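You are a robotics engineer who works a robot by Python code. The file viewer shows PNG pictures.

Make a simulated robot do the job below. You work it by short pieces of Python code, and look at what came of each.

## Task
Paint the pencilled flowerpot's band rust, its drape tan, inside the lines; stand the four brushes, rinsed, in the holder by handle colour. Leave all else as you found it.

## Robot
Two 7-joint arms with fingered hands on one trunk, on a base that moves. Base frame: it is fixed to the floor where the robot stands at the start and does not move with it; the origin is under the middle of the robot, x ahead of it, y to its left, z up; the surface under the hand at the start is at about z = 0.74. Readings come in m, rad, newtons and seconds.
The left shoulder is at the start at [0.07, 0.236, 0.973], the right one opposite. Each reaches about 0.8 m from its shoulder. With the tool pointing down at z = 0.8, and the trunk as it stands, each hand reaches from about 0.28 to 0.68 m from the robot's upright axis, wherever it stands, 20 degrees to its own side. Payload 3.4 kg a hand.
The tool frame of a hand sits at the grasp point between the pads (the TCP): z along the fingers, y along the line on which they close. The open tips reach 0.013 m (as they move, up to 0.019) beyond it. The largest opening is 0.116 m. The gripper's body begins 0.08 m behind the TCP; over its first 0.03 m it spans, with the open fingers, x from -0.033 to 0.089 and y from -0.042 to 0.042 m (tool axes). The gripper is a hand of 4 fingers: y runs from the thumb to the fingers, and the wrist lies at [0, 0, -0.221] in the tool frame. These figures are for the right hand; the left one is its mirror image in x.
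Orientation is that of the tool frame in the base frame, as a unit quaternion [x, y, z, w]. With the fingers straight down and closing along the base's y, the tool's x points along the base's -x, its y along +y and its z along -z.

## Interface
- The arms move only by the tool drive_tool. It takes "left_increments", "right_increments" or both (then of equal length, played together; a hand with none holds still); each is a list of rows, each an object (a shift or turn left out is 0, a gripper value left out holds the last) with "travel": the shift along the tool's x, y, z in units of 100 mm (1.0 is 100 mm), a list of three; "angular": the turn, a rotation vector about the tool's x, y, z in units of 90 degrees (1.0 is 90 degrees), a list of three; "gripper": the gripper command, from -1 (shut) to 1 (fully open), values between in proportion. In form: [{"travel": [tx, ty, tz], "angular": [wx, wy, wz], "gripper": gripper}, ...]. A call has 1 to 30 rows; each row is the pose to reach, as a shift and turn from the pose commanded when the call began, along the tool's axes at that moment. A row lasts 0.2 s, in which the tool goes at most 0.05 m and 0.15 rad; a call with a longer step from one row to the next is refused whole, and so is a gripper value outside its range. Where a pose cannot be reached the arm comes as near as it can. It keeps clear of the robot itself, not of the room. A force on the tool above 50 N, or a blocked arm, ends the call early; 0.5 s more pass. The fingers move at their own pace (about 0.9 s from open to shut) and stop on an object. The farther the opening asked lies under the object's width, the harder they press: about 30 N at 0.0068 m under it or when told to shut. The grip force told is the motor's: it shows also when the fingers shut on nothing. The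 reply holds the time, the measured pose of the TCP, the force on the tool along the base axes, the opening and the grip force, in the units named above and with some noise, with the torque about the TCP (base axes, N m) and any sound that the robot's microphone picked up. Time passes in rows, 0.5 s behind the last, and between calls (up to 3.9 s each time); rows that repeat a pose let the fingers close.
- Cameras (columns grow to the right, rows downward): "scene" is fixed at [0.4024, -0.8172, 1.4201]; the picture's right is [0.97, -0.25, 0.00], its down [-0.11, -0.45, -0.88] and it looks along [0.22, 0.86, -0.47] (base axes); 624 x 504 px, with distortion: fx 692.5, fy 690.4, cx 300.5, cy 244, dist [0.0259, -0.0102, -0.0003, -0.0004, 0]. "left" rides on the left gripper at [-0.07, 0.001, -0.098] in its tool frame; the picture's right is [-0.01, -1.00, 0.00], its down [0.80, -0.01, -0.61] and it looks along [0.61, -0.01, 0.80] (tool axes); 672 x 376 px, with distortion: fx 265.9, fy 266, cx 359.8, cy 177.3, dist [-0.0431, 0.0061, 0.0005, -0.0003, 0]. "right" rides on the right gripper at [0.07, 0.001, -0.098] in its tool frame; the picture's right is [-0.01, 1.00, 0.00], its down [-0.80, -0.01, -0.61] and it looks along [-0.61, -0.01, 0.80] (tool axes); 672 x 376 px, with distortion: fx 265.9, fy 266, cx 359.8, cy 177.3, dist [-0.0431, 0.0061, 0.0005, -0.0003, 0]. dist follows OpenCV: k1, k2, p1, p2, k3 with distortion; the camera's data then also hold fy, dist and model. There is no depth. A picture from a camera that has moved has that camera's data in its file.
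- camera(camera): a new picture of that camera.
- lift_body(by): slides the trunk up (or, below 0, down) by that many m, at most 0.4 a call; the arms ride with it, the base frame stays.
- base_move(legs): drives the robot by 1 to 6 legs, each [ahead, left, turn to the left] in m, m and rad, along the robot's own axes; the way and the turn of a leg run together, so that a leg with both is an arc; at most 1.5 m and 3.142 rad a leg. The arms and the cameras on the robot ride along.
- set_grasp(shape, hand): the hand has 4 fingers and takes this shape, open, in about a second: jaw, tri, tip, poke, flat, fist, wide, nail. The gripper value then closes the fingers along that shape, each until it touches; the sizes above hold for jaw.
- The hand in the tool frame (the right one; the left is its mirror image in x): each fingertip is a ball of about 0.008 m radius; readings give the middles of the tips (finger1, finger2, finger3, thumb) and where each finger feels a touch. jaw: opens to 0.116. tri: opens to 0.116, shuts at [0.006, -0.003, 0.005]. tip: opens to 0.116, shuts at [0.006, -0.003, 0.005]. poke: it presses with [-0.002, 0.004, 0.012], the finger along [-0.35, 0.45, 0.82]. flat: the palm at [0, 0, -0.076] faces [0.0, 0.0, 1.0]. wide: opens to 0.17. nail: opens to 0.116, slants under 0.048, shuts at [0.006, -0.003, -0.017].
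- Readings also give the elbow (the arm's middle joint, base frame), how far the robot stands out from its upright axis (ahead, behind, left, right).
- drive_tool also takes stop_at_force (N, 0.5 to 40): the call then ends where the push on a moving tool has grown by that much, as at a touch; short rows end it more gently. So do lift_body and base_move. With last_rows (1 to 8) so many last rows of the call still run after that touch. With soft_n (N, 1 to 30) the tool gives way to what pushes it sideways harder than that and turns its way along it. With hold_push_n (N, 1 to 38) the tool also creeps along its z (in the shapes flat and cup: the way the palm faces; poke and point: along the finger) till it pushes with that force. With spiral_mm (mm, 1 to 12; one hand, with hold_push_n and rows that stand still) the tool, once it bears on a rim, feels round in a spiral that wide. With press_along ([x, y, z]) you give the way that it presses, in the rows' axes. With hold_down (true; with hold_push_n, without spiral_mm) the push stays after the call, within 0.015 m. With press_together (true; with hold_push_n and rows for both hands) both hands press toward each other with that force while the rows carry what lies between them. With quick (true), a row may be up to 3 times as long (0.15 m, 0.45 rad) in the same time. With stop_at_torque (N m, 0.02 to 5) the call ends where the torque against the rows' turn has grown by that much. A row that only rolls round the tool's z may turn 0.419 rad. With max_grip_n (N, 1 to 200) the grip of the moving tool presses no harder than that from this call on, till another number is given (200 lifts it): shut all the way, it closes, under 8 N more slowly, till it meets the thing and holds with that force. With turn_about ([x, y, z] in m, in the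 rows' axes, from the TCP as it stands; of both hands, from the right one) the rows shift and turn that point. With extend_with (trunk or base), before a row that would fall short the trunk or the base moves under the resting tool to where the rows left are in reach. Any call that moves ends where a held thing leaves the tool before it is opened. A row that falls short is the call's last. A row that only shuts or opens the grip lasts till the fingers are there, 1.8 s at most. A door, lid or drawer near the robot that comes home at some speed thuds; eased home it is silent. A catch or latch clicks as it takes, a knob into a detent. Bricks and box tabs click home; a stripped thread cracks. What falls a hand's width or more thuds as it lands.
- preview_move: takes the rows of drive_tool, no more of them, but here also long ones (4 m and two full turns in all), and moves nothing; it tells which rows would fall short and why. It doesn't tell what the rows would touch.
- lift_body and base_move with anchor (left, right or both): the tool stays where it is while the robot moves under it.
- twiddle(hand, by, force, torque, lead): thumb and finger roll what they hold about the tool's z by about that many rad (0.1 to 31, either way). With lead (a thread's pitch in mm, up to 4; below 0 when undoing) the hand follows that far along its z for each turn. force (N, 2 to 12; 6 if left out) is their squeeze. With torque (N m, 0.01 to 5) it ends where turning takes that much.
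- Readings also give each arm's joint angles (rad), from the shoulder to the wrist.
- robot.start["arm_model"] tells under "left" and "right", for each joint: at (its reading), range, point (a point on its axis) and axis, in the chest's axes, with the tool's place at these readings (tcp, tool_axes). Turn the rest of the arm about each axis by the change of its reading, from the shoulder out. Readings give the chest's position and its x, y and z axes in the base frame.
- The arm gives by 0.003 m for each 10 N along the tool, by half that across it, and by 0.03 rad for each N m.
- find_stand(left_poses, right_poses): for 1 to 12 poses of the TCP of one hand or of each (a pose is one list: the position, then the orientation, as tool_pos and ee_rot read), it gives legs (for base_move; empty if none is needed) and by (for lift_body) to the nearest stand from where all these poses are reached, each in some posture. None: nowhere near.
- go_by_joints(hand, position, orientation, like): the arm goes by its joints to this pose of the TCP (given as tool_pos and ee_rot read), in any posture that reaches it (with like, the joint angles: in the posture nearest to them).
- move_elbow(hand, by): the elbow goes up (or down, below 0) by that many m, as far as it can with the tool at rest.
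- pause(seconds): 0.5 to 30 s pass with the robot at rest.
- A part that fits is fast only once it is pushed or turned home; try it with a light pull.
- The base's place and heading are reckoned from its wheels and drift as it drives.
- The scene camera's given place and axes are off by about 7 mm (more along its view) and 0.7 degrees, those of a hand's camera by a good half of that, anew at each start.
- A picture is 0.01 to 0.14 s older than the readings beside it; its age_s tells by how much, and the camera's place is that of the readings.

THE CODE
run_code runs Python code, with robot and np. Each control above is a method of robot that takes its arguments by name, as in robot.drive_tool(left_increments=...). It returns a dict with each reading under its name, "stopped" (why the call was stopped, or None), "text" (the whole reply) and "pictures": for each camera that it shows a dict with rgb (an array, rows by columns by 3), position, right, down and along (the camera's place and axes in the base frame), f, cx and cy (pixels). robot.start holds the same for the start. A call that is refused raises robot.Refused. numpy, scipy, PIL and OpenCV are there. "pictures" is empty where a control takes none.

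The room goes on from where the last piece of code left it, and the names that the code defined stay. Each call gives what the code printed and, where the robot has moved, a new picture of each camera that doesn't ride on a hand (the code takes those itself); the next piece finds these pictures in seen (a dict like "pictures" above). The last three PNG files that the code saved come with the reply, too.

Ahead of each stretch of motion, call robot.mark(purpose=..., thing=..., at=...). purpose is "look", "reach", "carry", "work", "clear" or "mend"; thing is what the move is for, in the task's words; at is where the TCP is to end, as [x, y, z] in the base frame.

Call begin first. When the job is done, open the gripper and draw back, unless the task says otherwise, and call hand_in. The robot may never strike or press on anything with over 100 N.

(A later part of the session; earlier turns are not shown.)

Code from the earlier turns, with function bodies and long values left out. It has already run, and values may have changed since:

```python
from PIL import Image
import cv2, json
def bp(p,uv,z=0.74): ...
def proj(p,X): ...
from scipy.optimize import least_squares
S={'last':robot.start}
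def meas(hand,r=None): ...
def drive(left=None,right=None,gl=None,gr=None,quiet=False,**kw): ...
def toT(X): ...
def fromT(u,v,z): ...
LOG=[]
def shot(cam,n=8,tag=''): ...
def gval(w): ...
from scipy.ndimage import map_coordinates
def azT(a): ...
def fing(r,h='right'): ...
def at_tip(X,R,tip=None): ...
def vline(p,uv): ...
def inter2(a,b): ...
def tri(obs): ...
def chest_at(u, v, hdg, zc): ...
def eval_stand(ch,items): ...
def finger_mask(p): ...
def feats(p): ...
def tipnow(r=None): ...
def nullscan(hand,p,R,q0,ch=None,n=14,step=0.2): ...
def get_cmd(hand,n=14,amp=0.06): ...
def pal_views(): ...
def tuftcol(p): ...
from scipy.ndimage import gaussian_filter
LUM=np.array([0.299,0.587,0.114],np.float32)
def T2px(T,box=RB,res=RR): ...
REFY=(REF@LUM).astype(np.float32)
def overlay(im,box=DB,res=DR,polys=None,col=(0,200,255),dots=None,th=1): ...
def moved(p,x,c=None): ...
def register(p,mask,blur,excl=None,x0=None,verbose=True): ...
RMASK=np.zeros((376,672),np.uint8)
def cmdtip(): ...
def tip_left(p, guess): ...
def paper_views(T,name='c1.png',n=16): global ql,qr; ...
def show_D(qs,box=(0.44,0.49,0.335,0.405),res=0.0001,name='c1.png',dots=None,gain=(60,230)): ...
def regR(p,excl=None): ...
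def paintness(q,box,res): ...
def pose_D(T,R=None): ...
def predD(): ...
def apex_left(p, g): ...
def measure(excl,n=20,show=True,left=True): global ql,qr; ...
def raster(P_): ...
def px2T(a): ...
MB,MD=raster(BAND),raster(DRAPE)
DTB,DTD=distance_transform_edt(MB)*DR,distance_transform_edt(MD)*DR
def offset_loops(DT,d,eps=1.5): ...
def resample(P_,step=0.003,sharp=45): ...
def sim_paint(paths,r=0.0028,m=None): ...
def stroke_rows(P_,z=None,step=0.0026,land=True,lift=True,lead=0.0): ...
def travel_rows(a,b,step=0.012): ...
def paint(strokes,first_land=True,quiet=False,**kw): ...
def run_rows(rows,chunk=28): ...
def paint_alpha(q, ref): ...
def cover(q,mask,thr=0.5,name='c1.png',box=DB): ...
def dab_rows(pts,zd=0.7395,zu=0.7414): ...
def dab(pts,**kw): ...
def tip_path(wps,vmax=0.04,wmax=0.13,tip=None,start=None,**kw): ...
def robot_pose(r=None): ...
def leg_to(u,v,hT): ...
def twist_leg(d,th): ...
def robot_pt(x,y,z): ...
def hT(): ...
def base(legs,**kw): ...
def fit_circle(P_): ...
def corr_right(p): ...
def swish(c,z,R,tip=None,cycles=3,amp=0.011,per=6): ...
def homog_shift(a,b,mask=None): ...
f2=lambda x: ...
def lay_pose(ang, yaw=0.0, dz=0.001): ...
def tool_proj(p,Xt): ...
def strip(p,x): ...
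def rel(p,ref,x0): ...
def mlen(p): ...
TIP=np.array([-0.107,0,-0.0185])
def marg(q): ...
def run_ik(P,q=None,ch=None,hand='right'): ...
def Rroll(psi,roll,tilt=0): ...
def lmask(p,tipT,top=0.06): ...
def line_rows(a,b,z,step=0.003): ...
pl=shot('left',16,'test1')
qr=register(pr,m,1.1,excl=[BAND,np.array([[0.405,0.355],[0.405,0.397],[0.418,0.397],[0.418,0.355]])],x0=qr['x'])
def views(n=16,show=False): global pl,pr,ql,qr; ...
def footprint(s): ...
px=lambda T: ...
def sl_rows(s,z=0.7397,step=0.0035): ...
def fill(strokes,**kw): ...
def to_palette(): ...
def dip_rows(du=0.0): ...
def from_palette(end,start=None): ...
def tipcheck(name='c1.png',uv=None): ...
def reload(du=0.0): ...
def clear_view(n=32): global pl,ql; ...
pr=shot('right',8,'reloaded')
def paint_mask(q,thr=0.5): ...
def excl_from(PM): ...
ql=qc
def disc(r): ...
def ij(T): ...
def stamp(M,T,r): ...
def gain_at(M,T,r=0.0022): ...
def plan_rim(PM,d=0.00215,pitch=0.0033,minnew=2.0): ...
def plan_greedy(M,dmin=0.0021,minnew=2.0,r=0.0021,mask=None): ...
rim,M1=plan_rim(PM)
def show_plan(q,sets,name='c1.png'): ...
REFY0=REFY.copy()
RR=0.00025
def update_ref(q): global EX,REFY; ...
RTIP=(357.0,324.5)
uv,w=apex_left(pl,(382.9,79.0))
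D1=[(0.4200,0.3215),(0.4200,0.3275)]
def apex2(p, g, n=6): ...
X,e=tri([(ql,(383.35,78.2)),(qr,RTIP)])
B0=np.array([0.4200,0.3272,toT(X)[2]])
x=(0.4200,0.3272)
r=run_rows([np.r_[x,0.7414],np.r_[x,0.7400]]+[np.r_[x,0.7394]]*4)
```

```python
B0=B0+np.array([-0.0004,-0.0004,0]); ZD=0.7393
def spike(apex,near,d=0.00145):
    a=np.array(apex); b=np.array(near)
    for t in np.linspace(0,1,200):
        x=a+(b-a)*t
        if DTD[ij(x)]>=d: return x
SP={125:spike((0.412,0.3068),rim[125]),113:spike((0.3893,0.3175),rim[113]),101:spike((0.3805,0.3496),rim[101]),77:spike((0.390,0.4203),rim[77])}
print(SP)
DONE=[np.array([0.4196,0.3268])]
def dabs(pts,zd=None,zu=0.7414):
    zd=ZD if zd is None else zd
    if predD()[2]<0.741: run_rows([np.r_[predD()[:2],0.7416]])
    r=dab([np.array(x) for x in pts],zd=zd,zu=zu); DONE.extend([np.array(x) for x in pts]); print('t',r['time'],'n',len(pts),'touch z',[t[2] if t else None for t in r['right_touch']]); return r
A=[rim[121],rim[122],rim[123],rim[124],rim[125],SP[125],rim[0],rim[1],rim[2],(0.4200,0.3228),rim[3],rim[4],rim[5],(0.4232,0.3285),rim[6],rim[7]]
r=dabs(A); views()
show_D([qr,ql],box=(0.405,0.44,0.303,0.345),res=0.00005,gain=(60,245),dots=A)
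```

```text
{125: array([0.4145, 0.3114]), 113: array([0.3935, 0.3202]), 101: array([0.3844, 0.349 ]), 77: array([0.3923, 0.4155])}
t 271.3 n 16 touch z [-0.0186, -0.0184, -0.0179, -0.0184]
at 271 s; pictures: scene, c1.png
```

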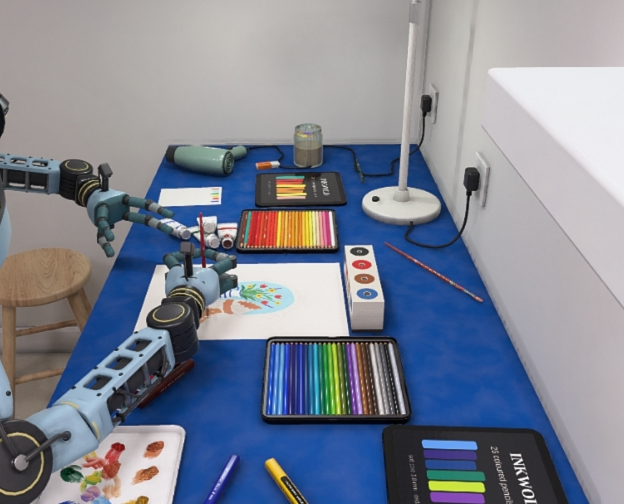

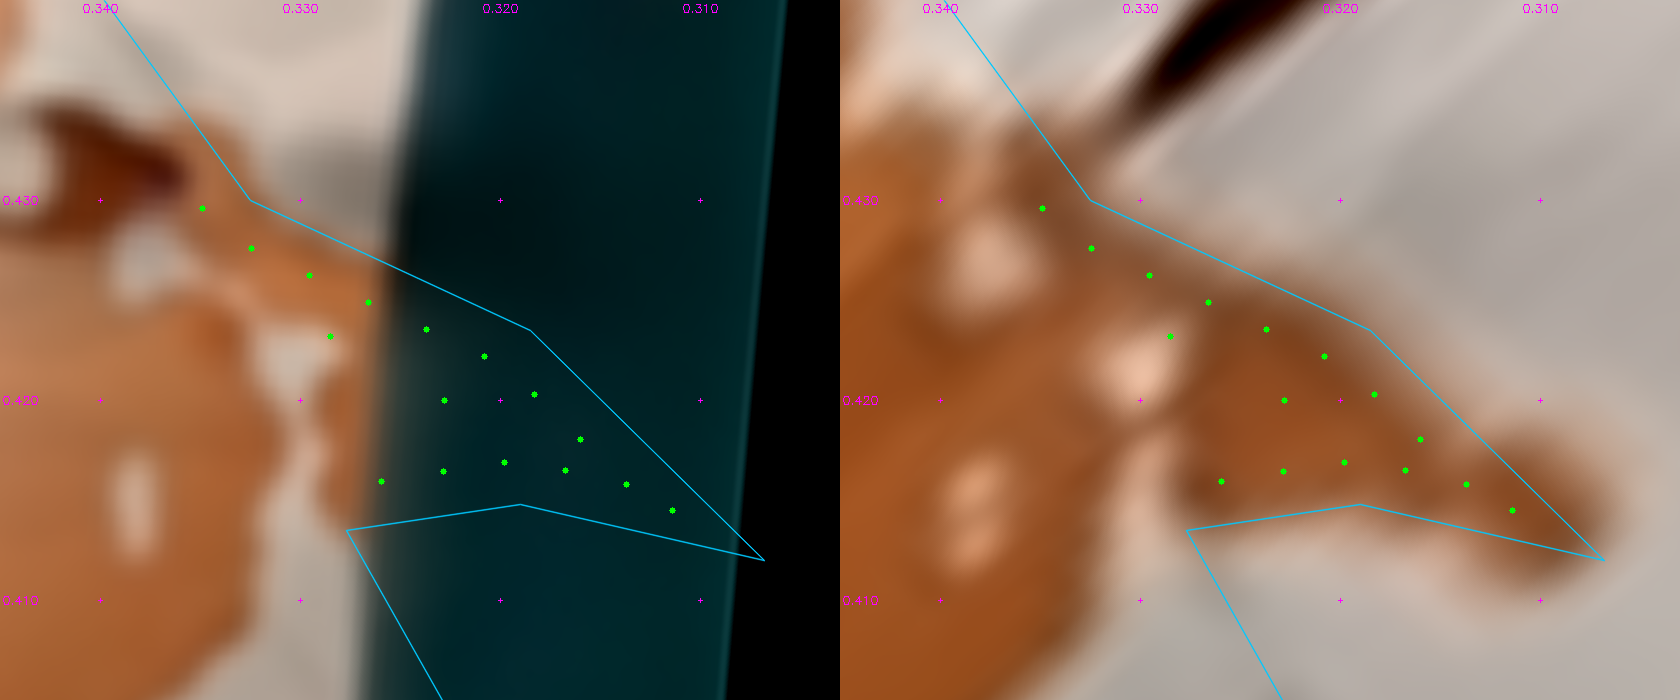

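```python
import time
t0=time.time(); rs=[robot.camera(camera='right') for _ in range(12)]; print(time.time()-t0); print(rs[0].keys()); print(rs[0]['text'][:600])
print(np.array([x['pictures']['right']['position'] for x in rs]))
```

```text
9.008851766586304
dict_keys(['stopped', 'text', 'taken', 'pictures'])
taken
[[0.4699 0.1396 0.9171]
 [0.4699 0.1396 0.9171]
 [0.4699 0.1396 0.9171]
 [0.4699 0.1396 0.9171]
 [0.4699 0.1396 0.9171]
 [0.4699 0.1396 0.9171]
 [0.4699 0.1396 0.9171]
 [0.4699 0.1396 0.9171]
 [0.4699 0.1396 0.9171]
 [0.4699 0.1396 0.9171]
 [0.4699 0.1396 0.9171]
 [0.4699 0.1396 0.9171]]
at 271 s; pictures: none, as the robot has not moved
```

```python
L=[p for p in LOG if p['cam']=='left' and p['read']['time']>177]
for p in L: print(p['read']['time'],np.round(p['position']*1000,1),np.round(p['along'],4),p['read']['left_tool_pos'],p['read']['chest position'])
print({k:v for k,v in L[-1].items() if k not in('rgb','rgbf','read','cmd')})
```

```text
178.1 [356.1 480.4 912.2] [ 0.3357 -0.5554 -0.7608] [0.3984, 0.412, 0.824] [0.0887, 0.1735, 1.0924]
181.4 [356.1 480.4 912.2] [ 0.3358 -0.5554 -0.7607] [0.3983, 0.4121, 0.824] [0.0886, 0.1736, 1.0927]
187.3 [356.  480.3 912.3] [ 0.3358 -0.5553 -0.7608] [0.3983, 0.4119, 0.824] [0.0886, 0.1734, 1.0927]
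198.1 [356.2 480.4 912.2] [ 0.3356 -0.5553 -0.7608] [0.3984, 0.412, 0.8239] [0.0888, 0.1735, 1.0929]
211.7 [356.2 480.6 912.2] [ 0.3356 -0.5555 -0.7607] [0.3984, 0.4122, 0.8239] [0.0878, 0.1735, 1.0924]
221.5 [356.  480.4 912.3] [ 0.3358 -0.5553 -0.7608] [0.3981, 0.4111, 0.8239] [0.0884, 0.1728, 1.0942]
229.9 [356.2 480.4 912.2] [ 0.3356 -0.5553 -0.7608] [0.3982, 0.4111, 0.8238] [0.0887, 0.1728, 1.0937]
238.8 [356.2 480.6 912.1] [ 0.3356 -0.5555 -0.7607] [0.3982, 0.4113, 0.8238] [0.0887, 0.173, 1.0945]
245.0 [355.7 479.6 912.6] [ 0.3357 -0.5542 -0.7617] [0.3965, 0.4107, 0.8235] [0.0868, 0.1727, 1.0931]
248.4 [355.5 479.8 911.9] [ 0.3377 -0.5543 -0.7607] [0.3971, 0.4109, 0.8234] [0.0868, 0.1735, 1.0911]
251.5 [355.6 479.8 911.9] [ 0.3376 -0.5543 -0.7607] [0.3971, 0.4109, 0.8234] [0.0868, 0.1735, 1.0911]
252.7 [355.5 479.8 911.9] [ 0.3377 -0.5543 -0.7607] [0.397, 0.4109, 0.8234] [0.0867, 0.1735, 1.0911]
271.3 [355.6 479.8 911.9] [ 0.3376 -0.5543 -0.7607] [0.3972, 0.4109, 0.8234] [0.0881, 0.1747, 1.0932]
{'position': array([0.3556, 0.4798, 0.9119]), 'right': array([-0.8494, -0.5276,  0.0075]), 'down': array([-0.4056,  0.6436, -0.649 ]), 'along': array([ 0.3376, -0.5543, -0.7607]), 'f': 265.9, 'cx': 359.8, 'cy': 177.3, 'fy': 266.0, 'dist': array([-0.0431,  0.0061,  0.0005, -0.0003,  0.    ]), 'model': 'radial', 'age_s': 0.034, 'tag': 'paint', 'cam': 'left'}
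at 271 s; pictures: none, as the robot has not moved
```

```python
ZD=0.7396; DLOG=[]
def tipblob(p):
    a=gaussian_filter(p['rgbf'][...,0],0.6)[318:330,348:367]; i,j=np.unravel_index(a[3:].argmin(),a[3:].shape); return (348+j,321+i,float(a[3+i,j]))
def fdab(x,target=0.5,pic=True):
    global ZD
    x=np.array(x,float); cur=predD(); rows=[]; d=np.linalg.norm(x-cur[:2]); zu=0.7416 if d<0.006 else 0.7428
    if cur[2]<0.741: rows.append(np.r_[cur[:2],zu])
    n=max(1,int(np.ceil(d/0.012))); rows+=[np.r_[cur[:2]+(x-cur[:2])*(k+1)/n,zu] for k in range(n)]
    if d>=0.006: rows.append(np.r_[x,0.7416])
    rows+=[np.r_[x,ZD+0.0008]]+[np.r_[x,ZD]]*3
    r=drive(right=[pose_D(t) for t in rows],quiet=True); Fs=[r['right_mean force'][2]]; z=ZD
    assert not r['stopped'],r['stopped']
    if Fs[-1]<0.2:
        z-=0.0003; r=drive(right=[pose_D(np.r_[x,z])]*3,quiet=True); Fs.append(r['right_mean force'][2])
    p=shot('right',2,'dab') if pic else None
    if pic: LOG.pop()
    e=dict(x=x,z=z,F=Fs,Fxy=r['right_mean force'][:2],d=x-cur[:2],err=tipnow(r)-cmdtip(),t=r['time'],patch=p['rgbf'][300:340,337:377].copy() if pic else None,p=p)
    DLOG.append(e); DONE.append(x)
    ZD=z+float(np.clip(0.0003*(Fs[-1]-target),-0.00012,0.00025))
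    return e
def fdabs(pts,name='c2.png',lift=True,**kw):
    es=[fdab(x,**kw) for x in pts]
    if lift: run_rows([np.r_[predD()[:2],0.7428]])
    for e in es: print(np.round(e['x']*1000,1),'dir',np.round(e['d']*1000,0),'z %.2f'%(e['z']*1000-740),'F',e['F'],e['Fxy'],'err',np.round(e['err']*1000,1))
    ims=[cv2.resize(np.clip((e['patch']-40)*1.3,0,255).astype(np.uint8),None,fx=5,fy=5,interpolation=cv2.INTER_CUBIC) for e in es]
    while len(ims)%8: ims.append(ims[0]*0)
    Image.fromarray(np.vstack([np.hstack(ims[i:i+8]) for i in range(0,len(ims),8)])).save(name)
    print('t',S['last']['time'],'touch z',[t[2] if t else None for t in S['last']['right_touch']]); return es
B0=B0+np.array([0.0007,0,0])
A=list(rim[8:19]); es=fdabs(A); views()
show_D([qr,ql],box=(0.425,0.47,0.325,0.365),res=0.00005,gain=(60,245),dots=A)
```

```text
[432.2 336.8] dir [2. 2.] z -0.70 F [-0.12, 0.42] [0.05, 0.5] err [1.7 0.5 1. ]
[434.8 338.6] dir [3. 2.] z -0.72 F [0.71] [-0.31, -0.25] err [ 0.4 -1.9  0.7]
[437.4 340.5] dir [3. 2.] z -0.66 F [0.47] [-0.16, -0.02] err [-0.  -1.6  0.8]
[440.2 342.1] dir [3. 2.] z -0.67 F [1.06] [0.28, -0.02] err [-0.1 -1.   1.3]
[443.3 342.9] dir [3. 1.] z -0.80 F [-0.02, 0.41] [0.35, -0.17] err [1.6 1.  1.4]
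[446.4 343.7] dir [3. 1.] z -1.13 F [-0.14, -0.21] [0.23, -0.17] err [2.2 0.1 0.9]
[449.5 344.5] dir [3. 1.] z -1.25 F [0.75] [0.19, 0.01] err [1.4 1.  1.3]
[452.6 345.3] dir [3. 1.] z -1.17 F [0.69] [0.71, 0.44] err [1.2 0.5 1.9]
[455.7 346.2] dir [3. 1.] z -1.12 F [1.89] [0.21, -0.28] err [ 2.4  0.4 -0.3]
[458.8 347. ] dir [3. 1.] z -0.87 F [1.1] [0.36, -0.12] err [1.6 0.1 2.1]
[461.9 347.8] dir [3. 1.] z -0.69 F [0.61] [-0.08, 0.29] err [2.  1.  1.1]
t 288.3 touch z [-0.0184, -0.0177, -0.0186, -0.0181]
at 288 s; pictures: scene, c2.png, c1.png
```

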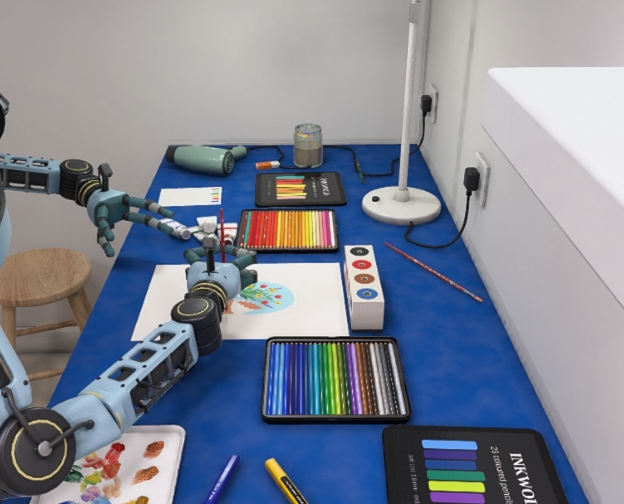

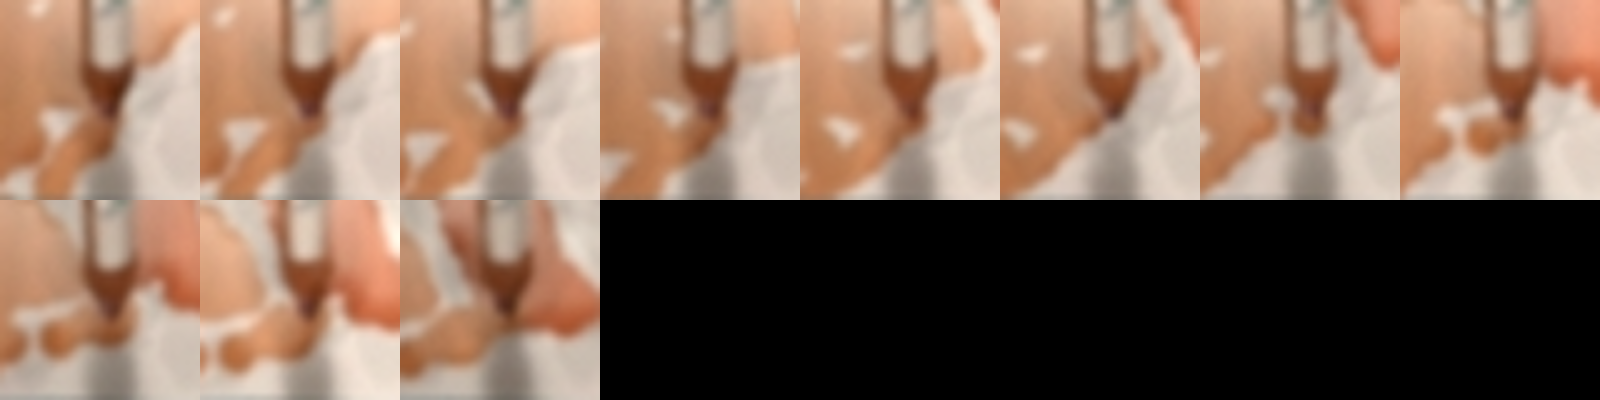

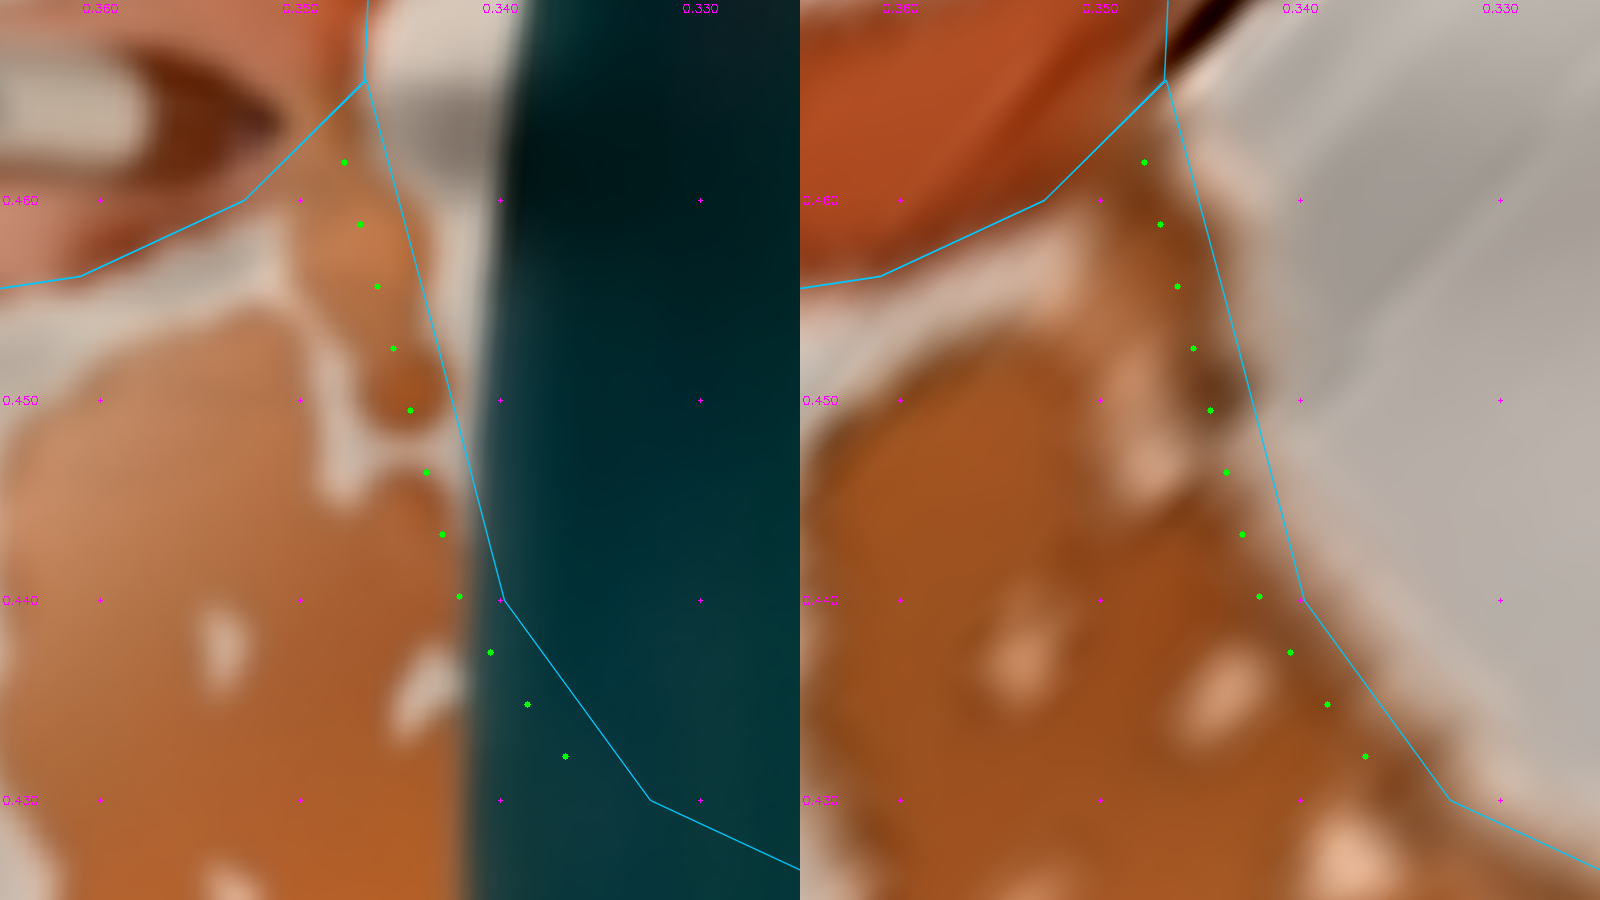

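```python
REFB=REFY.copy()
def ref_with(pts):
    global REFY
    m=np.zeros(REFB.shape,np.uint8)
    for x in pts: cv2.circle(m,tuple(int(v) for v in np.round(T2px(np.array(x))*8)),int(0.0023/RR*8),255,-1,cv2.LINE_AA,3)
    m=gaussian_filter(m/255.,0.6); paper=cv2.medianBlur(np.clip(REFY0,0,255).astype(np.uint8),21).astype(np.float32)
    REFY=(REFB*(1-m)+np.minimum(REFB,paper*0.67)*m).astype(np.float32)
RM2=RMASK.copy(); RM2[305:345,344:370]=0
def tip_from_right(p,x0):
    q=register(p,RM2,1.1,excl=[],x0=x0,verbose=False); return np.ravel(toT(bp(q,(356.4,324.6),0.74)))[:2],q
ref_with(DONE[:17]); x0=qr['x']; t0=time.time()
for e in es:
    T,q=tip_from_right(e['p'],x0); print(np.round(e['x']*1000,1),np.round((T-e['x'])*1000,1),np.round(q['x']*1000,1),np.round(e['err']*1000,1))
print(time.time()-t0)
ims=[cv2.resize(np.clip(e['p']['rgbf'][190:345,280:440],0,255).astype(np.uint8),None,fx=4,fy=4,interpolation=cv2.INTER_CUBIC) for e in (es[0],es[5],es[10])]
Image.fromarray(np.hstack(ims)).save('c1.png')
```

```text
[432.2 336.8] [0.  0.1] [ 6.4  4.1  2.4 -4.8 -5.6  5.3] [1.7 0.5 1. ]
[434.8 338.6] [-0.3 -0.6] [ 5.9  3.9  3.8 -3.4 -5.   7.1] [ 0.4 -1.9  0.7]
[437.4 340.5] [-0.2 -1. ] [ 6.4  4.5  4.6 -3.4 -5.   5.9] [-0.  -1.6  0.8]
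[440.2 342.1] [-1.1 -0.4] [ 6.9  4.2  3.2 -3.2 -5.7  7.4] [-0.1 -1.   1.3]
[443.3 342.9] [-0.4  0.8] [ 6.7  5.9  3.4  0.4 -1.4  6.8] [1.6 1.  1.4]
[446.4 343.7] [-0.4 -0. ] [ 6.2  4.9  3.2 -0.6 -2.   6.9] [2.2 0.1 0.9]
[449.5 344.5] [-0.2 -0.6] [ 6.5  3.2  3.4 -4.3 -3.2  8. ] [1.4 1.  1.3]
[452.6 345.3] [0.3 0.7] [ 6.   3.9  2.4 -4.1 -5.8  8.7] [1.2 0.5 1.9]
[455.7 346.2] [ 0.3 -0.2] [ 7.6  3.9  1.9 -4.4 -3.8  6.6] [ 2.4  0.4 -0.3]
[458.8 347. ] [0.  0.5] [ 7.1  4.   3.7 -1.3 -5.1  6.7] [1.6 0.1 2.1]
[461.9 347.8] [0.5 0.1] [ 5.8  4.4  3.8 -6.1 -6.   7.7] [2.  1.  1.1]
81.62329578399658
at 288 s; pictures: c1.png
```

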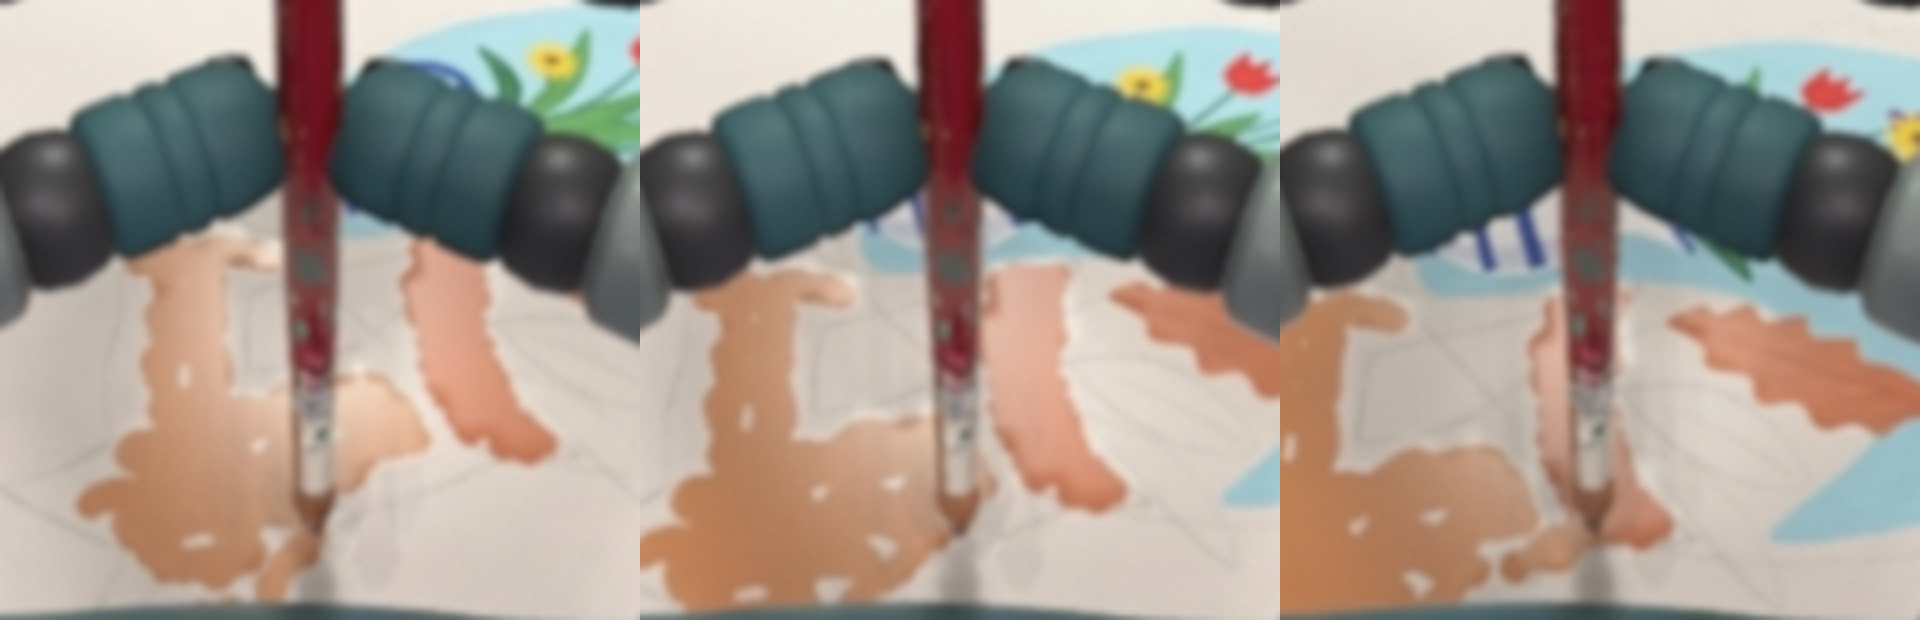

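```python
p_cal=[p for p in LOG if p['cam']=='right' and p['read']['time']==252.7][-1]
def brush_shift(p,ref=None):
    ref=p_cal if ref is None else ref
    rr,cc=np.mgrid[286:319:0.5,353.5:360.1:0.5]
    samp=lambda p,dx,dy:np.stack([map_coordinates(p['rgbf'][270:340,340:375,c],[rr-270+dy,cc-340+dx],order=3) for c in range(3)],-1)
    nrm=lambda a:(a-a.mean((0,1)))/a.std()
    A=nrm(samp(ref,0,0)); best=min(((np.sum((nrm(samp(p,dx,dy))-A)**2),dx,dy) for dx in range(-4,5) for dy in range(-4,7)))
    s=least_squares(lambda z:(nrm(samp(p,*z))-A).ravel(),[best[1]+0.01,best[2]+0.01],diff_step=None,jac=lambda z:np.stack([(nrm(samp(p,*(z+d)))-nrm(samp(p,*(z-d)))).ravel()/0.2 for d in np.eye(2)*0.1],1))
    return s.x,float(np.std(s.fun))
def tip_px(p):
    a=p['rgbf'][...,0][319:328,349:366]; w=np.clip(np.percentile(a,35)-a,0,None)**2; r,c=np.mgrid[319:328,349:366]; return (w*c).sum()/w.sum(),(w*r).sum()/w.sum()
for p in [p for p in LOG if p['cam']=='right' and p['read']['time']>177]+[e['p'] for e in es]:
    s,res=brush_shift(p); print(p['read']['time'],np.round(s,2),round(res,2),np.round(tip_px(p),1))
```

```text
178.1 [-0.2  -1.72] 0.36 [357.  319.8]
181.4 [-2.1  -2.28] 0.46 [359.2 322.3]
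187.3 [-0.21 -1.16] 0.35 [358.9 319.9]
198.1 [-1.42 -2.22] 0.4 [357.1 319.6]
211.7 [-2.22 -0.01] 0.35 [355.1 320.4]
218.1 [-3.41 -0.39] 0.79 [349.9 323.4]
221.5 [-0.17 -1.81] 0.37 [358.4 319.8]
229.9 [ 0.14 -0.65] 0.4 [358.2 320.6]
238.8 [-1.2  -0.52] 0.38 [356.8 320.6]
245.0 [-10.01   2.97] 0.65 [349.8 323.2]
248.4 [ 0.16 -0.01] 0.09 [357.2 320.6]
251.5 [0.18 0.02] 0.14 [356.7 320.6]
252.7 [-0. -0.] 0.0 [357. 322.]
271.3 [ 1.74 -0.26] 0.15 [358.8 320.5]
288.3 [ 1.03 -1.11] 0.1 [358.  320.2]
273.1 [ 1.71 -0.23] 0.16 [358.5 320.8]
274.4 [ 1.82 -0.3 ] 0.15 [358.8 320.7]
275.7 [ 1.68 -0.15] 0.15 [358.4 320.8]
277.0 [ 1.91 -0.45] 0.13 [359.  321.1]
279.0 [ 1.96 -0.48] 0.14 [359.  321.3]
281.0 [2.57 0.02] 0.13 [359.4 321.1]
282.3 [ 2.46 -0.02] 0.14 [359.1 321.4]
283.6 [ 2.44 -0.15] 0.11 [359.5 321.5]
284.9 [ 2.35 -0.2 ] 0.13 [358.8 321. ]
286.2 [ 1.33 -1.57] 0.19 [358.7 321. ]
287.5 [ 0.98 -1.31] 0.14 [358.  320.9]
at 288 s; pictures: none, as the robot has not moved
```

```python
B0=B0-np.array([0.0007,0,0]); BCAL=B0.copy()
def set_shift(p):
    global B0
    s,res=brush_shift(p)
    if res<0.3:
        o=toT(azT(-5))*s[0]*0.00064-toT(azT(85))*s[1]*0.00066; B0=BCAL+np.r_[o[:2],0]
    return np.round(s,1),round(res,2)
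def fdab(x,target=0.5):
    global ZD
    x=np.array(x,float); cur=predD(); rows=[]; d=np.linalg.norm(x-cur[:2]); zu=0.7416 if d<0.006 else 0.7428
    if cur[2]<0.741: rows.append(np.r_[cur[:2],zu])
    n=max(1,int(np.ceil(d/0.012))); rows+=[np.r_[cur[:2]+(x-cur[:2])*(k+1)/n,zu] for k in range(n)]
    if d>=0.006: rows.append(np.r_[x,0.7416])
    rows+=[np.r_[x,ZD+0.0008]]+[np.r_[x,ZD]]*3
    r=drive(right=[pose_D(t) for t in rows],quiet=True); Fs=[r['right_mean force'][2]]; z=ZD
    assert not r['stopped'],r['stopped']
    while Fs[-1]<0.2 and len(Fs)<3:
        z-=0.00028; r=drive(right=[pose_D(np.r_[x,z])]*3,quiet=True); Fs.append(r['right_mean force'][2])
    p=shot('right',2,'dab'); LOG.pop()
    e=dict(x=x,z=z,F=Fs,d=x-cur[:2],t=r['time'],patch=p['rgbf'][300:340,337:377].copy(),p=p)
    e['sh']=set_shift(p); DLOG.append(e); DONE.append(x)
    zc=z+np.clip(Fs[-1]-target,-0.4,1.2)*0.00045   # the depth that would have given the wanted force
    ZD=float(np.clip(ZD+(0.45 if zc<ZD else 0.7)*(zc-ZD),0.7385,0.7404))
    return e
def fdabs(pts,name='c2.png',lift=True,**kw):
    es=[fdab(x,**kw) for x in pts]
    if lift: run_rows([np.r_[predD()[:2],0.7428]])
    for e in es: print(np.round(e['x']*1000,1),'z %.2f'%(e['z']*1000-740),'F',e['F'],*e['sh'])
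    ims=[cv2.resize(np.clip((e['patch']-40)*1.3,0,255).astype(np.uint8),None,fx=4,fy=4,interpolation=cv2.INTER_CUBIC) for e in es]
    while len(ims)%10: ims.append(ims[0]*0)
    Image.fromarray(np.vstack([np.hstack(ims[i:i+10]) for i in range(0,len(ims),10)])).save(name)
    print('t',S['last']['time'],'touch z',[t[2] if t else None for t in S['last']['right_touch']]); return es
print(set_shift(pr),B0-BCAL); ZD=0.7394
A=[(0.4562,0.3522),(0.4553,0.3552)]+[x-np.array([0.0002,0]) for x in rim[22:28]]+list(rim[28:33])+[rim[33],rim[35],rim[36],rim[37]]
es=fdabs(A); ref_with(DONE); views()
show_D([qr,ql],box=(0.415,0.47,0.34,0.385),res=0.00006,gain=(60,245),dots=A)
```

```text
(array([ 1. , -1.1]), 0.1) [0.0007 0.0007 0.    ]
[456.2 352.2] z -0.60 F [0.52] [ 1.5 -0.2] 0.17
[455.3 355.2] z -0.59 F [1.26] [ 1.5 -0.3] 0.21
[454.9 358.3] z -0.91 F [0.01, -0.19, 0.28] [ 1.5 -0.3] 0.22
[453.9 361.3] z -0.93 F [-0.34, 0.53] [0.3 1. ] 0.23
[453.4 364.4] z -0.77 F [1.53] [0.  1.2] 0.2
[452.9 367.5] z -0.45 F [1.08] [ 0.5 -0.4] 0.24
[452.4 370.6] z -0.54 F [0.05, 0.29] [ 0.5 -0.4] 0.23
[452.5 373.8] z -0.71 F [-0.62, 0.65] [ 0.6 -0.7] 0.19
[450. 372.] z -1.09 F [-0.28, 0.06, 0.67] [ 0.4 -0.6] 0.27
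[447.4 370.2] z -1.03 F [-0.25, 0.8] [-0.9  0.5] 0.28
[444.7 368.6] z -0.81 F [1.13] [-0.1 -0.7] 0.35
[441.6 367.5] z -0.61 F [0.32] [-0.1 -0.5] 0.33
[438.6 366.5] z -0.93 F [0.19, 0.28] [ 0.  -0.4] 0.35
[435.6 365.4] z -1.38 F [-0.02, -0.03, 0.22] [ 0.2 -0.8] 0.3
[429.3 365.2] z -1.13 F [0.27] [ 0.4 -1.1] 0.33
[426.1 365.3] z -1.17 F [1.92] [ 0.4 -1.1] 0.24
[422.9 365.9] z -0.80 F [1.36] [1.  0.6] 0.21
t 320.1 touch z [-0.0183, -0.018, -0.0182, -0.0177]
at 320 s; pictures: scene, c2.png, c1.png
```

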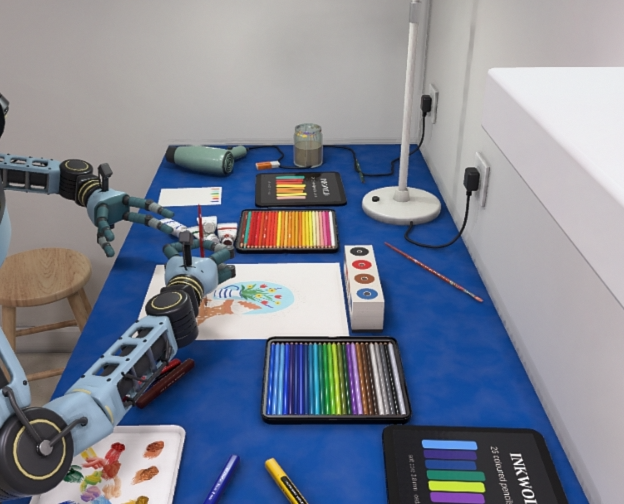

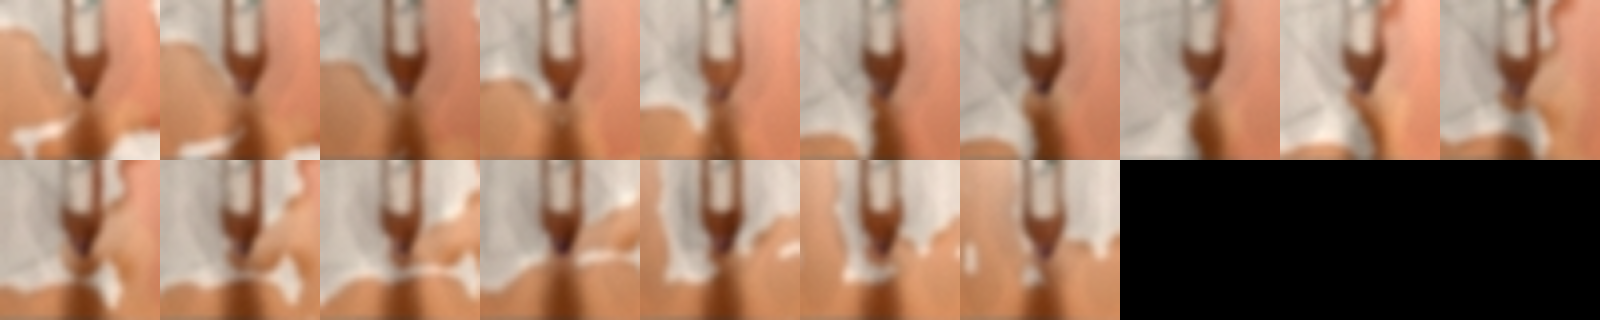

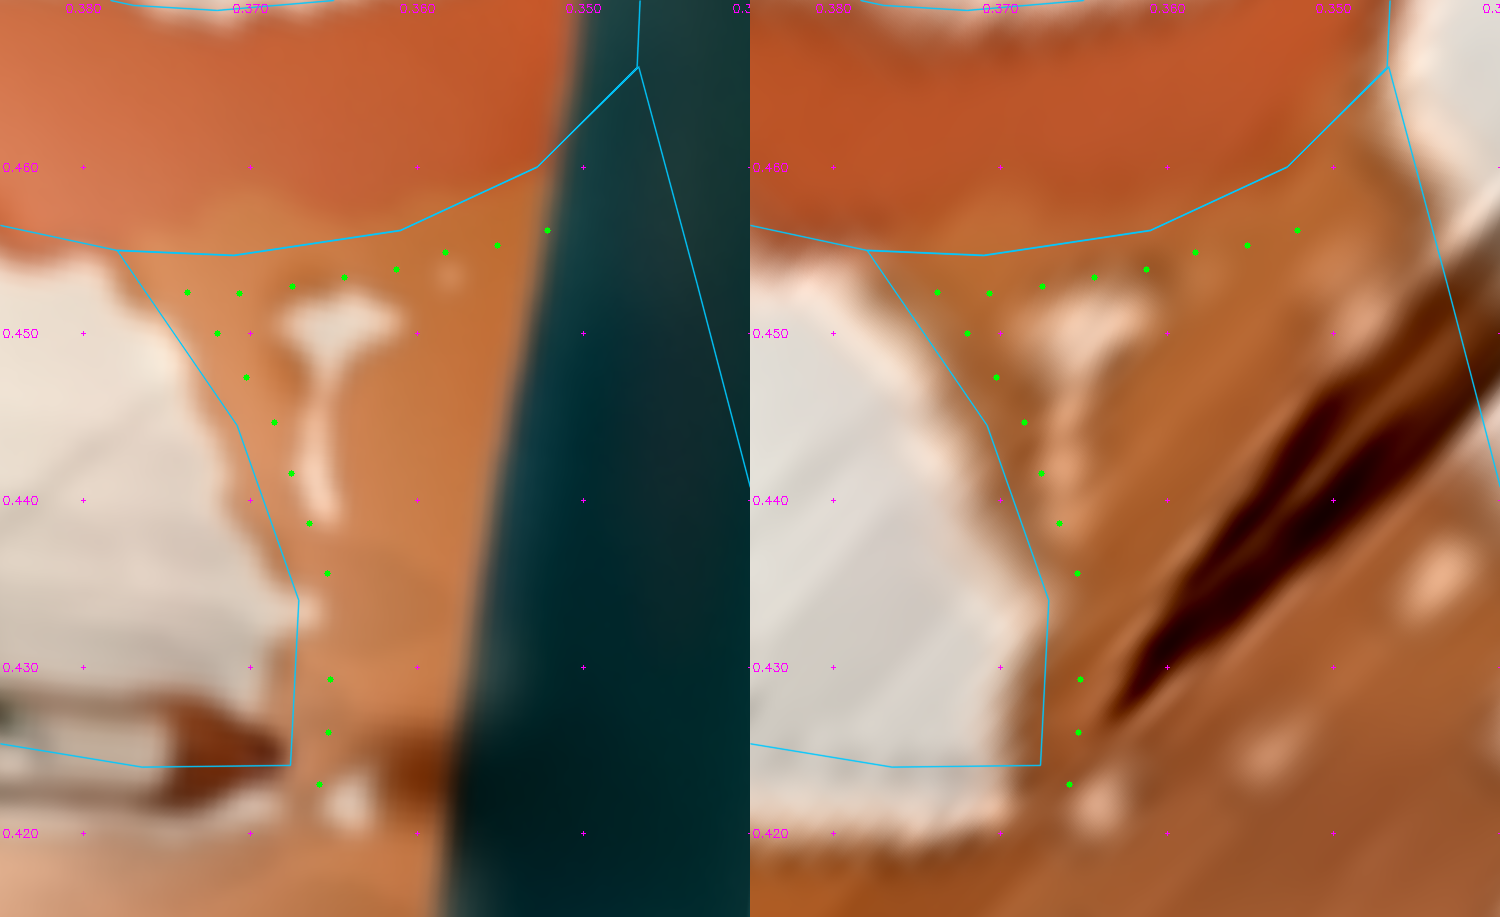

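```python
def tip_from_right(p,x0):
    q=register(p,RM2,1.1,excl=[],x0=x0,verbose=False); s,res=brush_shift(p)
    return np.ravel(toT(bp(q,np.array([356.3,324.8])+s*1.05,0.74)))[:2],q
ref_with(DONE[:28]); x0=np.array([6.4,4.1,3.3,-3.5,-4.8,6.8])*1e-3
for e in es:
    T,q=tip_from_right(e['p'],x0); e['T']=T; tp,tR=meas('right',e['p']['read']); cp,cR=e['p']['cmd']['right']
    print(np.round(e['x']*1000,1),np.round((T-e['x'])*1000,1),np.round(q['x']*1000,1),np.round(toT(tp+tR@TIP-cp-cR@TIP)*1000,1),e['p']['read']['right_joint angles'][:3],e['p']['read']['chest position'])
show_D([qr],box=(0.415,0.47,0.34,0.385),res=0.00006,gain=(60,245),dots=[e['T'] for e in es])
```

```text
[456.2 352.2] [0.6 0.4] [ 7.3  4.3  2.9 -1.7 -6.2  5.3] [1.5 1.3 0.6] [0.253, 0.529, -0.812] [0.0881, 0.1748, 1.0929]
[455.3 355.2] [ 0.4 -0.2] [ 7.3  5.   3.6 -3.3 -5.5  6.8] [ 0.9  1.  -0.7] [0.257, 0.524, -0.817] [0.088, 0.1748, 1.0929]
[454.9 358.3] [ 0.8 -0.1] [ 8.   4.5  3.2 -4.5 -6.3  6.2] [1.7 0.1 0.7] [0.264, 0.517, -0.824] [0.0882, 0.1748, 1.0929]
[453.9 361.3] [-0.5 -0.8] [ 7.7  4.2  3.2 -2.6 -6.   6.8] [ 1.4 -0.9  0.9] [0.267, 0.511, -0.833] [0.0882, 0.1748, 1.0929]
[453.4 364.4] [0.8 0.4] [ 5.9  5.5  3.7 -0.7 -4.1  9. ] [ 2.8 -0.2  1.7] [0.278, 0.497, -0.84] [0.088, 0.1748, 1.0929]
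[452.9 367.5] [1.1 2.5] [ 6.8  4.2  3.1 -4.9 -3.   7.6] [ 2.   1.  -0.3] [0.284, 0.489, -0.848] [0.088, 0.1749, 1.0929]
[452.4 370.6] [1.2 0.2] [ 7.7  5.2  2.  -7.4 -5.1  6. ] [3.1 1.1 1.7] [0.286, 0.487, -0.85] [0.0882, 0.1749, 1.0929]
[452.5 373.8] [0.4 0.5] [ 7.3  5.1  3.1 -7.8 -4.2  5.9] [1.9 0.2 1.7] [0.291, 0.48, -0.857] [0.0881, 0.1749, 1.0929]
[450. 372.] [ 0.9 -0.1] [ 6.   5.7  3.2 -5.7 -4.5  5.1] [ 1.6 -0.2  1.2] [0.283, 0.487, -0.853] [0.0881, 0.1749, 1.0929]
[447.4 370.2] [ 0.1 -0.3] [ 7.5  5.9  3.3 -2.9 -3.9  5.8] [2.1 0.2 0.3] [0.276, 0.49, -0.853] [0.0881, 0.1749, 1.0929]
[444.7 368.6] [1.5 0.5] [ 6.1  5.4  3.3 -1.6 -3.2 10.1] [1.9 0.3 0.9] [0.269, 0.496, -0.852] [0.088, 0.1749, 1.0929]
[441.6 367.5] [1.2 1.3] [ 6.1  4.9  3.6 -1.4 -5.4  4.5] [2.2 0.5 0.6] [0.264, 0.501, -0.857] [0.0881, 0.1749, 1.0929]
[438.6 366.5] [0.7 1.8] [ 6.3  4.7  3.4 -2.  -2.8  6.8] [2.  1.5 0.8] [0.258, 0.506, -0.86] [0.0882, 0.1749, 1.0929]
[435.6 365.4] [0.7 1.1] [ 5.7  5.4  2.9 -1.8 -3.8  8.2] [0.9 2.  1.5] [0.25, 0.515, -0.86] [0.0881, 0.1748, 1.0929]
[429.3 365.2] [0.  0.8] [ 6.7  4.4  2.7 -6.3 -6.5  7.6] [1.  0.8 1.3] [0.248, 0.532, -0.885] [0.0881, 0.1748, 1.0933]
[426.1 365.3] [0.3 1. ] [ 5.8  5.9  2.9 -5.3 -6.3  8.6] [1.9 1.4 1.6] [0.244, 0.532, -0.888] [0.0878, 0.1748, 1.0934]
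[422.9 365.9] [0.9 0.1] [ 6.3  5.4  3.6 -7.7 -7.3  7.2] [2.6 1.8 0.5] [0.243, 0.532, -0.895] [0.0878, 0.1748, 1.0934]
at 320 s; pictures: c1.png
```

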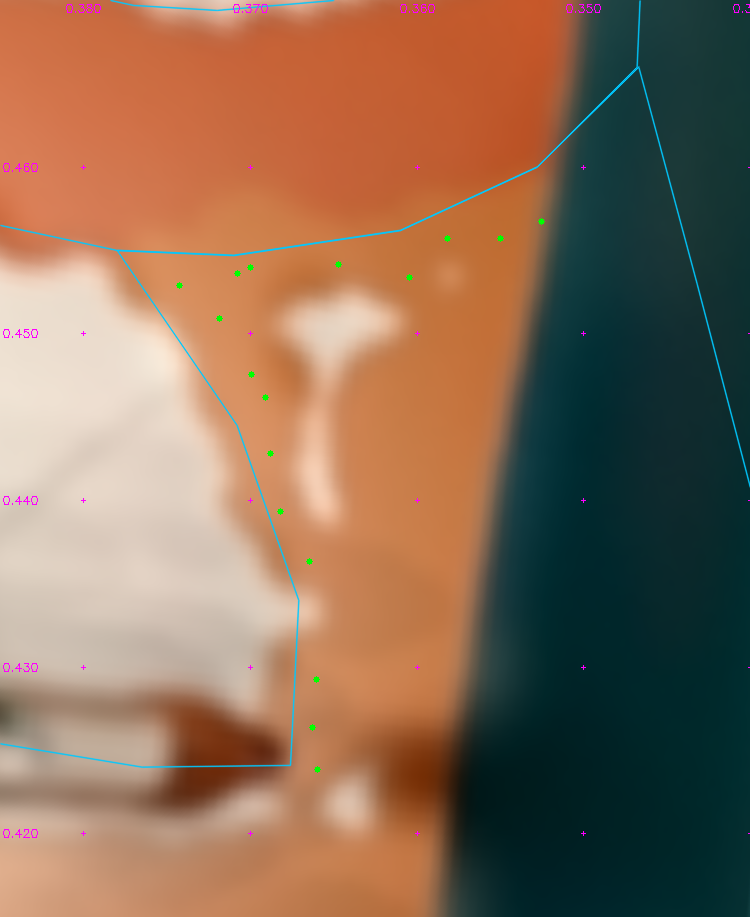

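```python
BCAL=BCAL+np.array([0.0013,0.0009,0]); print(set_shift(pr))
G1=[(0.4215,0.3638),(0.4415,0.3652),(0.446,0.365),(0.4500,0.3665),(0.4503,0.3632),(0.4505,0.3485),(0.4468,0.348),(0.4373,0.354),(0.4355,0.3438),(0.425,0.3535),(0.427,0.3378),(0.4215,0.3302),(0.414,0.3385)]
r=dabs(G1,zd=0.7389); ref_with(DONE); views()
show_D([qr,ql],box=(0.405,0.465,0.32,0.38),res=0.00007,gain=(60,245),dots=G1)
```

```text
(array([1.1, 0.2]), 0.21)
t 336.7 n 13 touch z [-0.0182, -0.0188, -0.0181, -0.0175]
at 337 s; pictures: scene, c1.png
```

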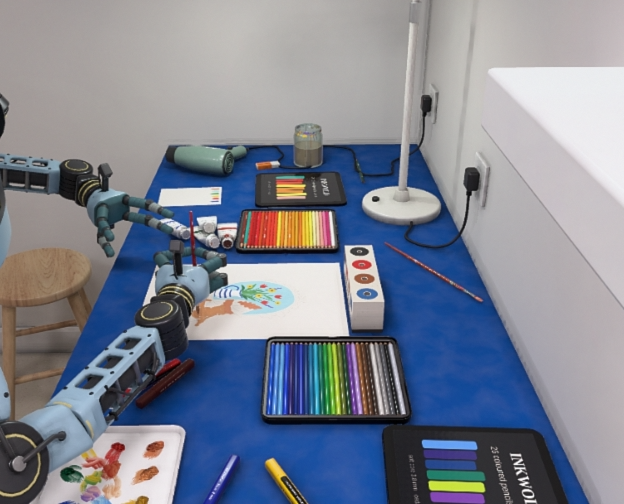

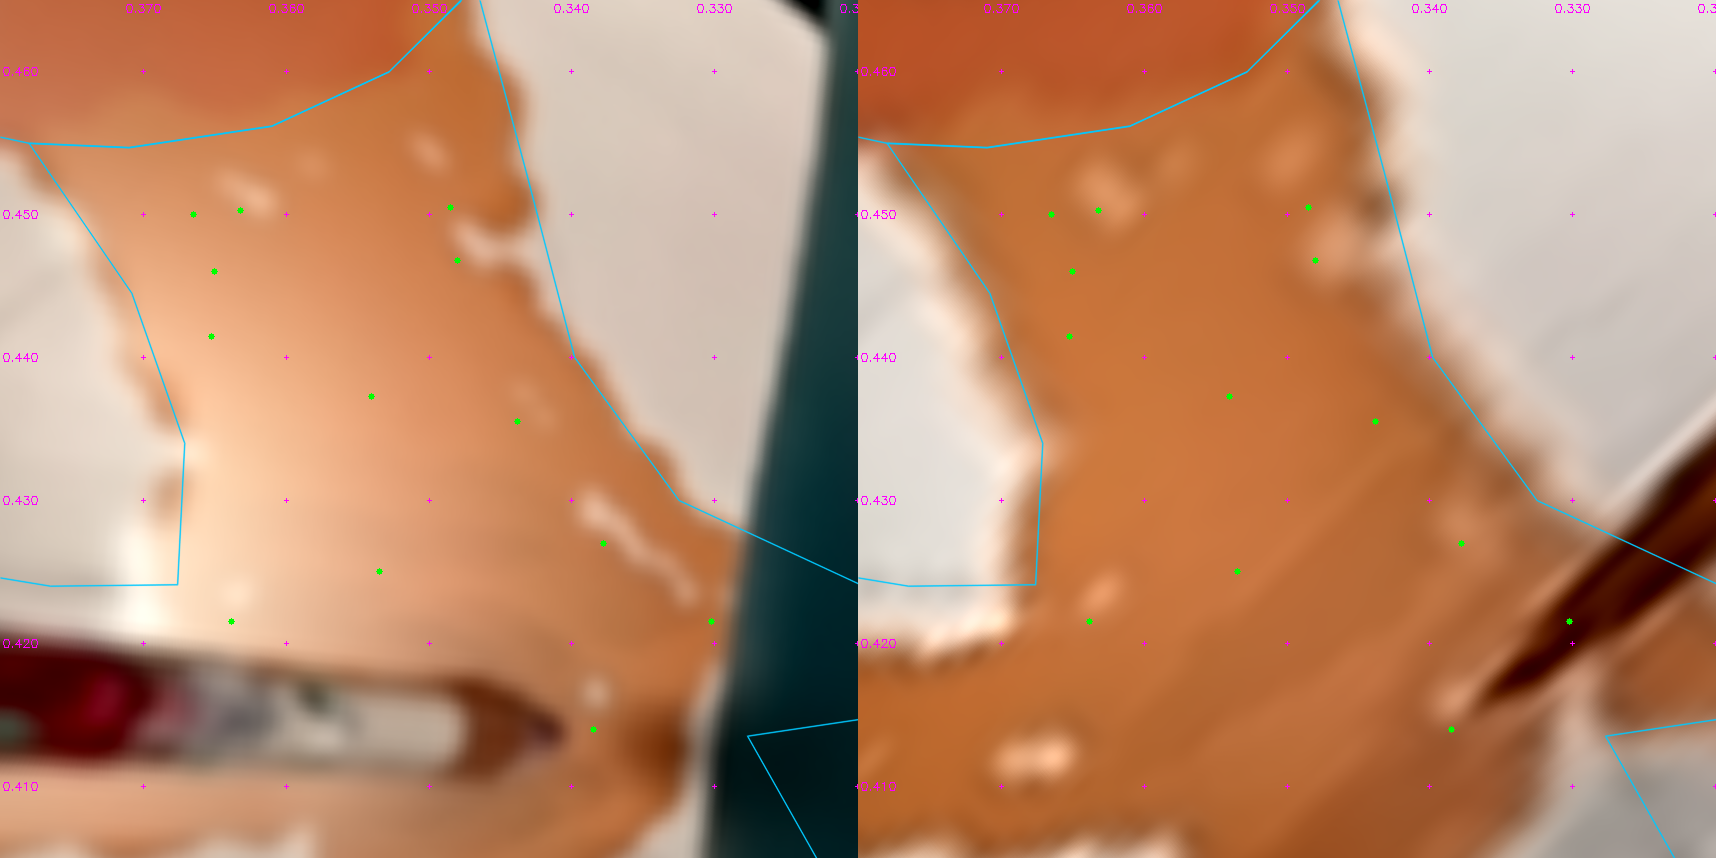

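```python
r=reload(); REFY=REFB.copy(); ref_with(DONE); qc=clear_view(); update_ref(qc); REFB=REFY.copy(); DONE=[]
al,o=paint_mask(qc); near=(cv2.dilate(MD.astype(np.uint8),np.ones((51,51),np.uint8))>0)&~MB&((o[...,0]-o[...,2])>15); PM=(al>0.6)&near
print('painted',(PM&MD).sum()/MD.sum())
rim,M1=plan_rim(PM,d=0.0025,pitch=0.0035,minnew=3.0); inner,M2_=plan_greedy(M1,dmin=0.003,minnew=3.0,r=0.0024)
print(len(rim),(M1&MD).sum()/MD.sum(),len(inner),(M2_&MD).sum()/MD.sum())
show_plan(qc,[(rim,(0,90,0)),(inner,(0,0,200))])
```

```text
343.1 None [[0.0186, 0.0034, -0.0173], [-0.019, 0.004, -0.0186], [-0.0188, -0.0026, -0.0185], [0.0172, -0.0028, -0.0172]]
reg [-3.67 10.11 -0.72 -1.27  2.43 -4.05] ncc 0.966 n 11059
painted 0.6690874170228591
75 0.8897620345510956 24 0.9414918818680619
at 343 s; pictures: scene, c1.png
```

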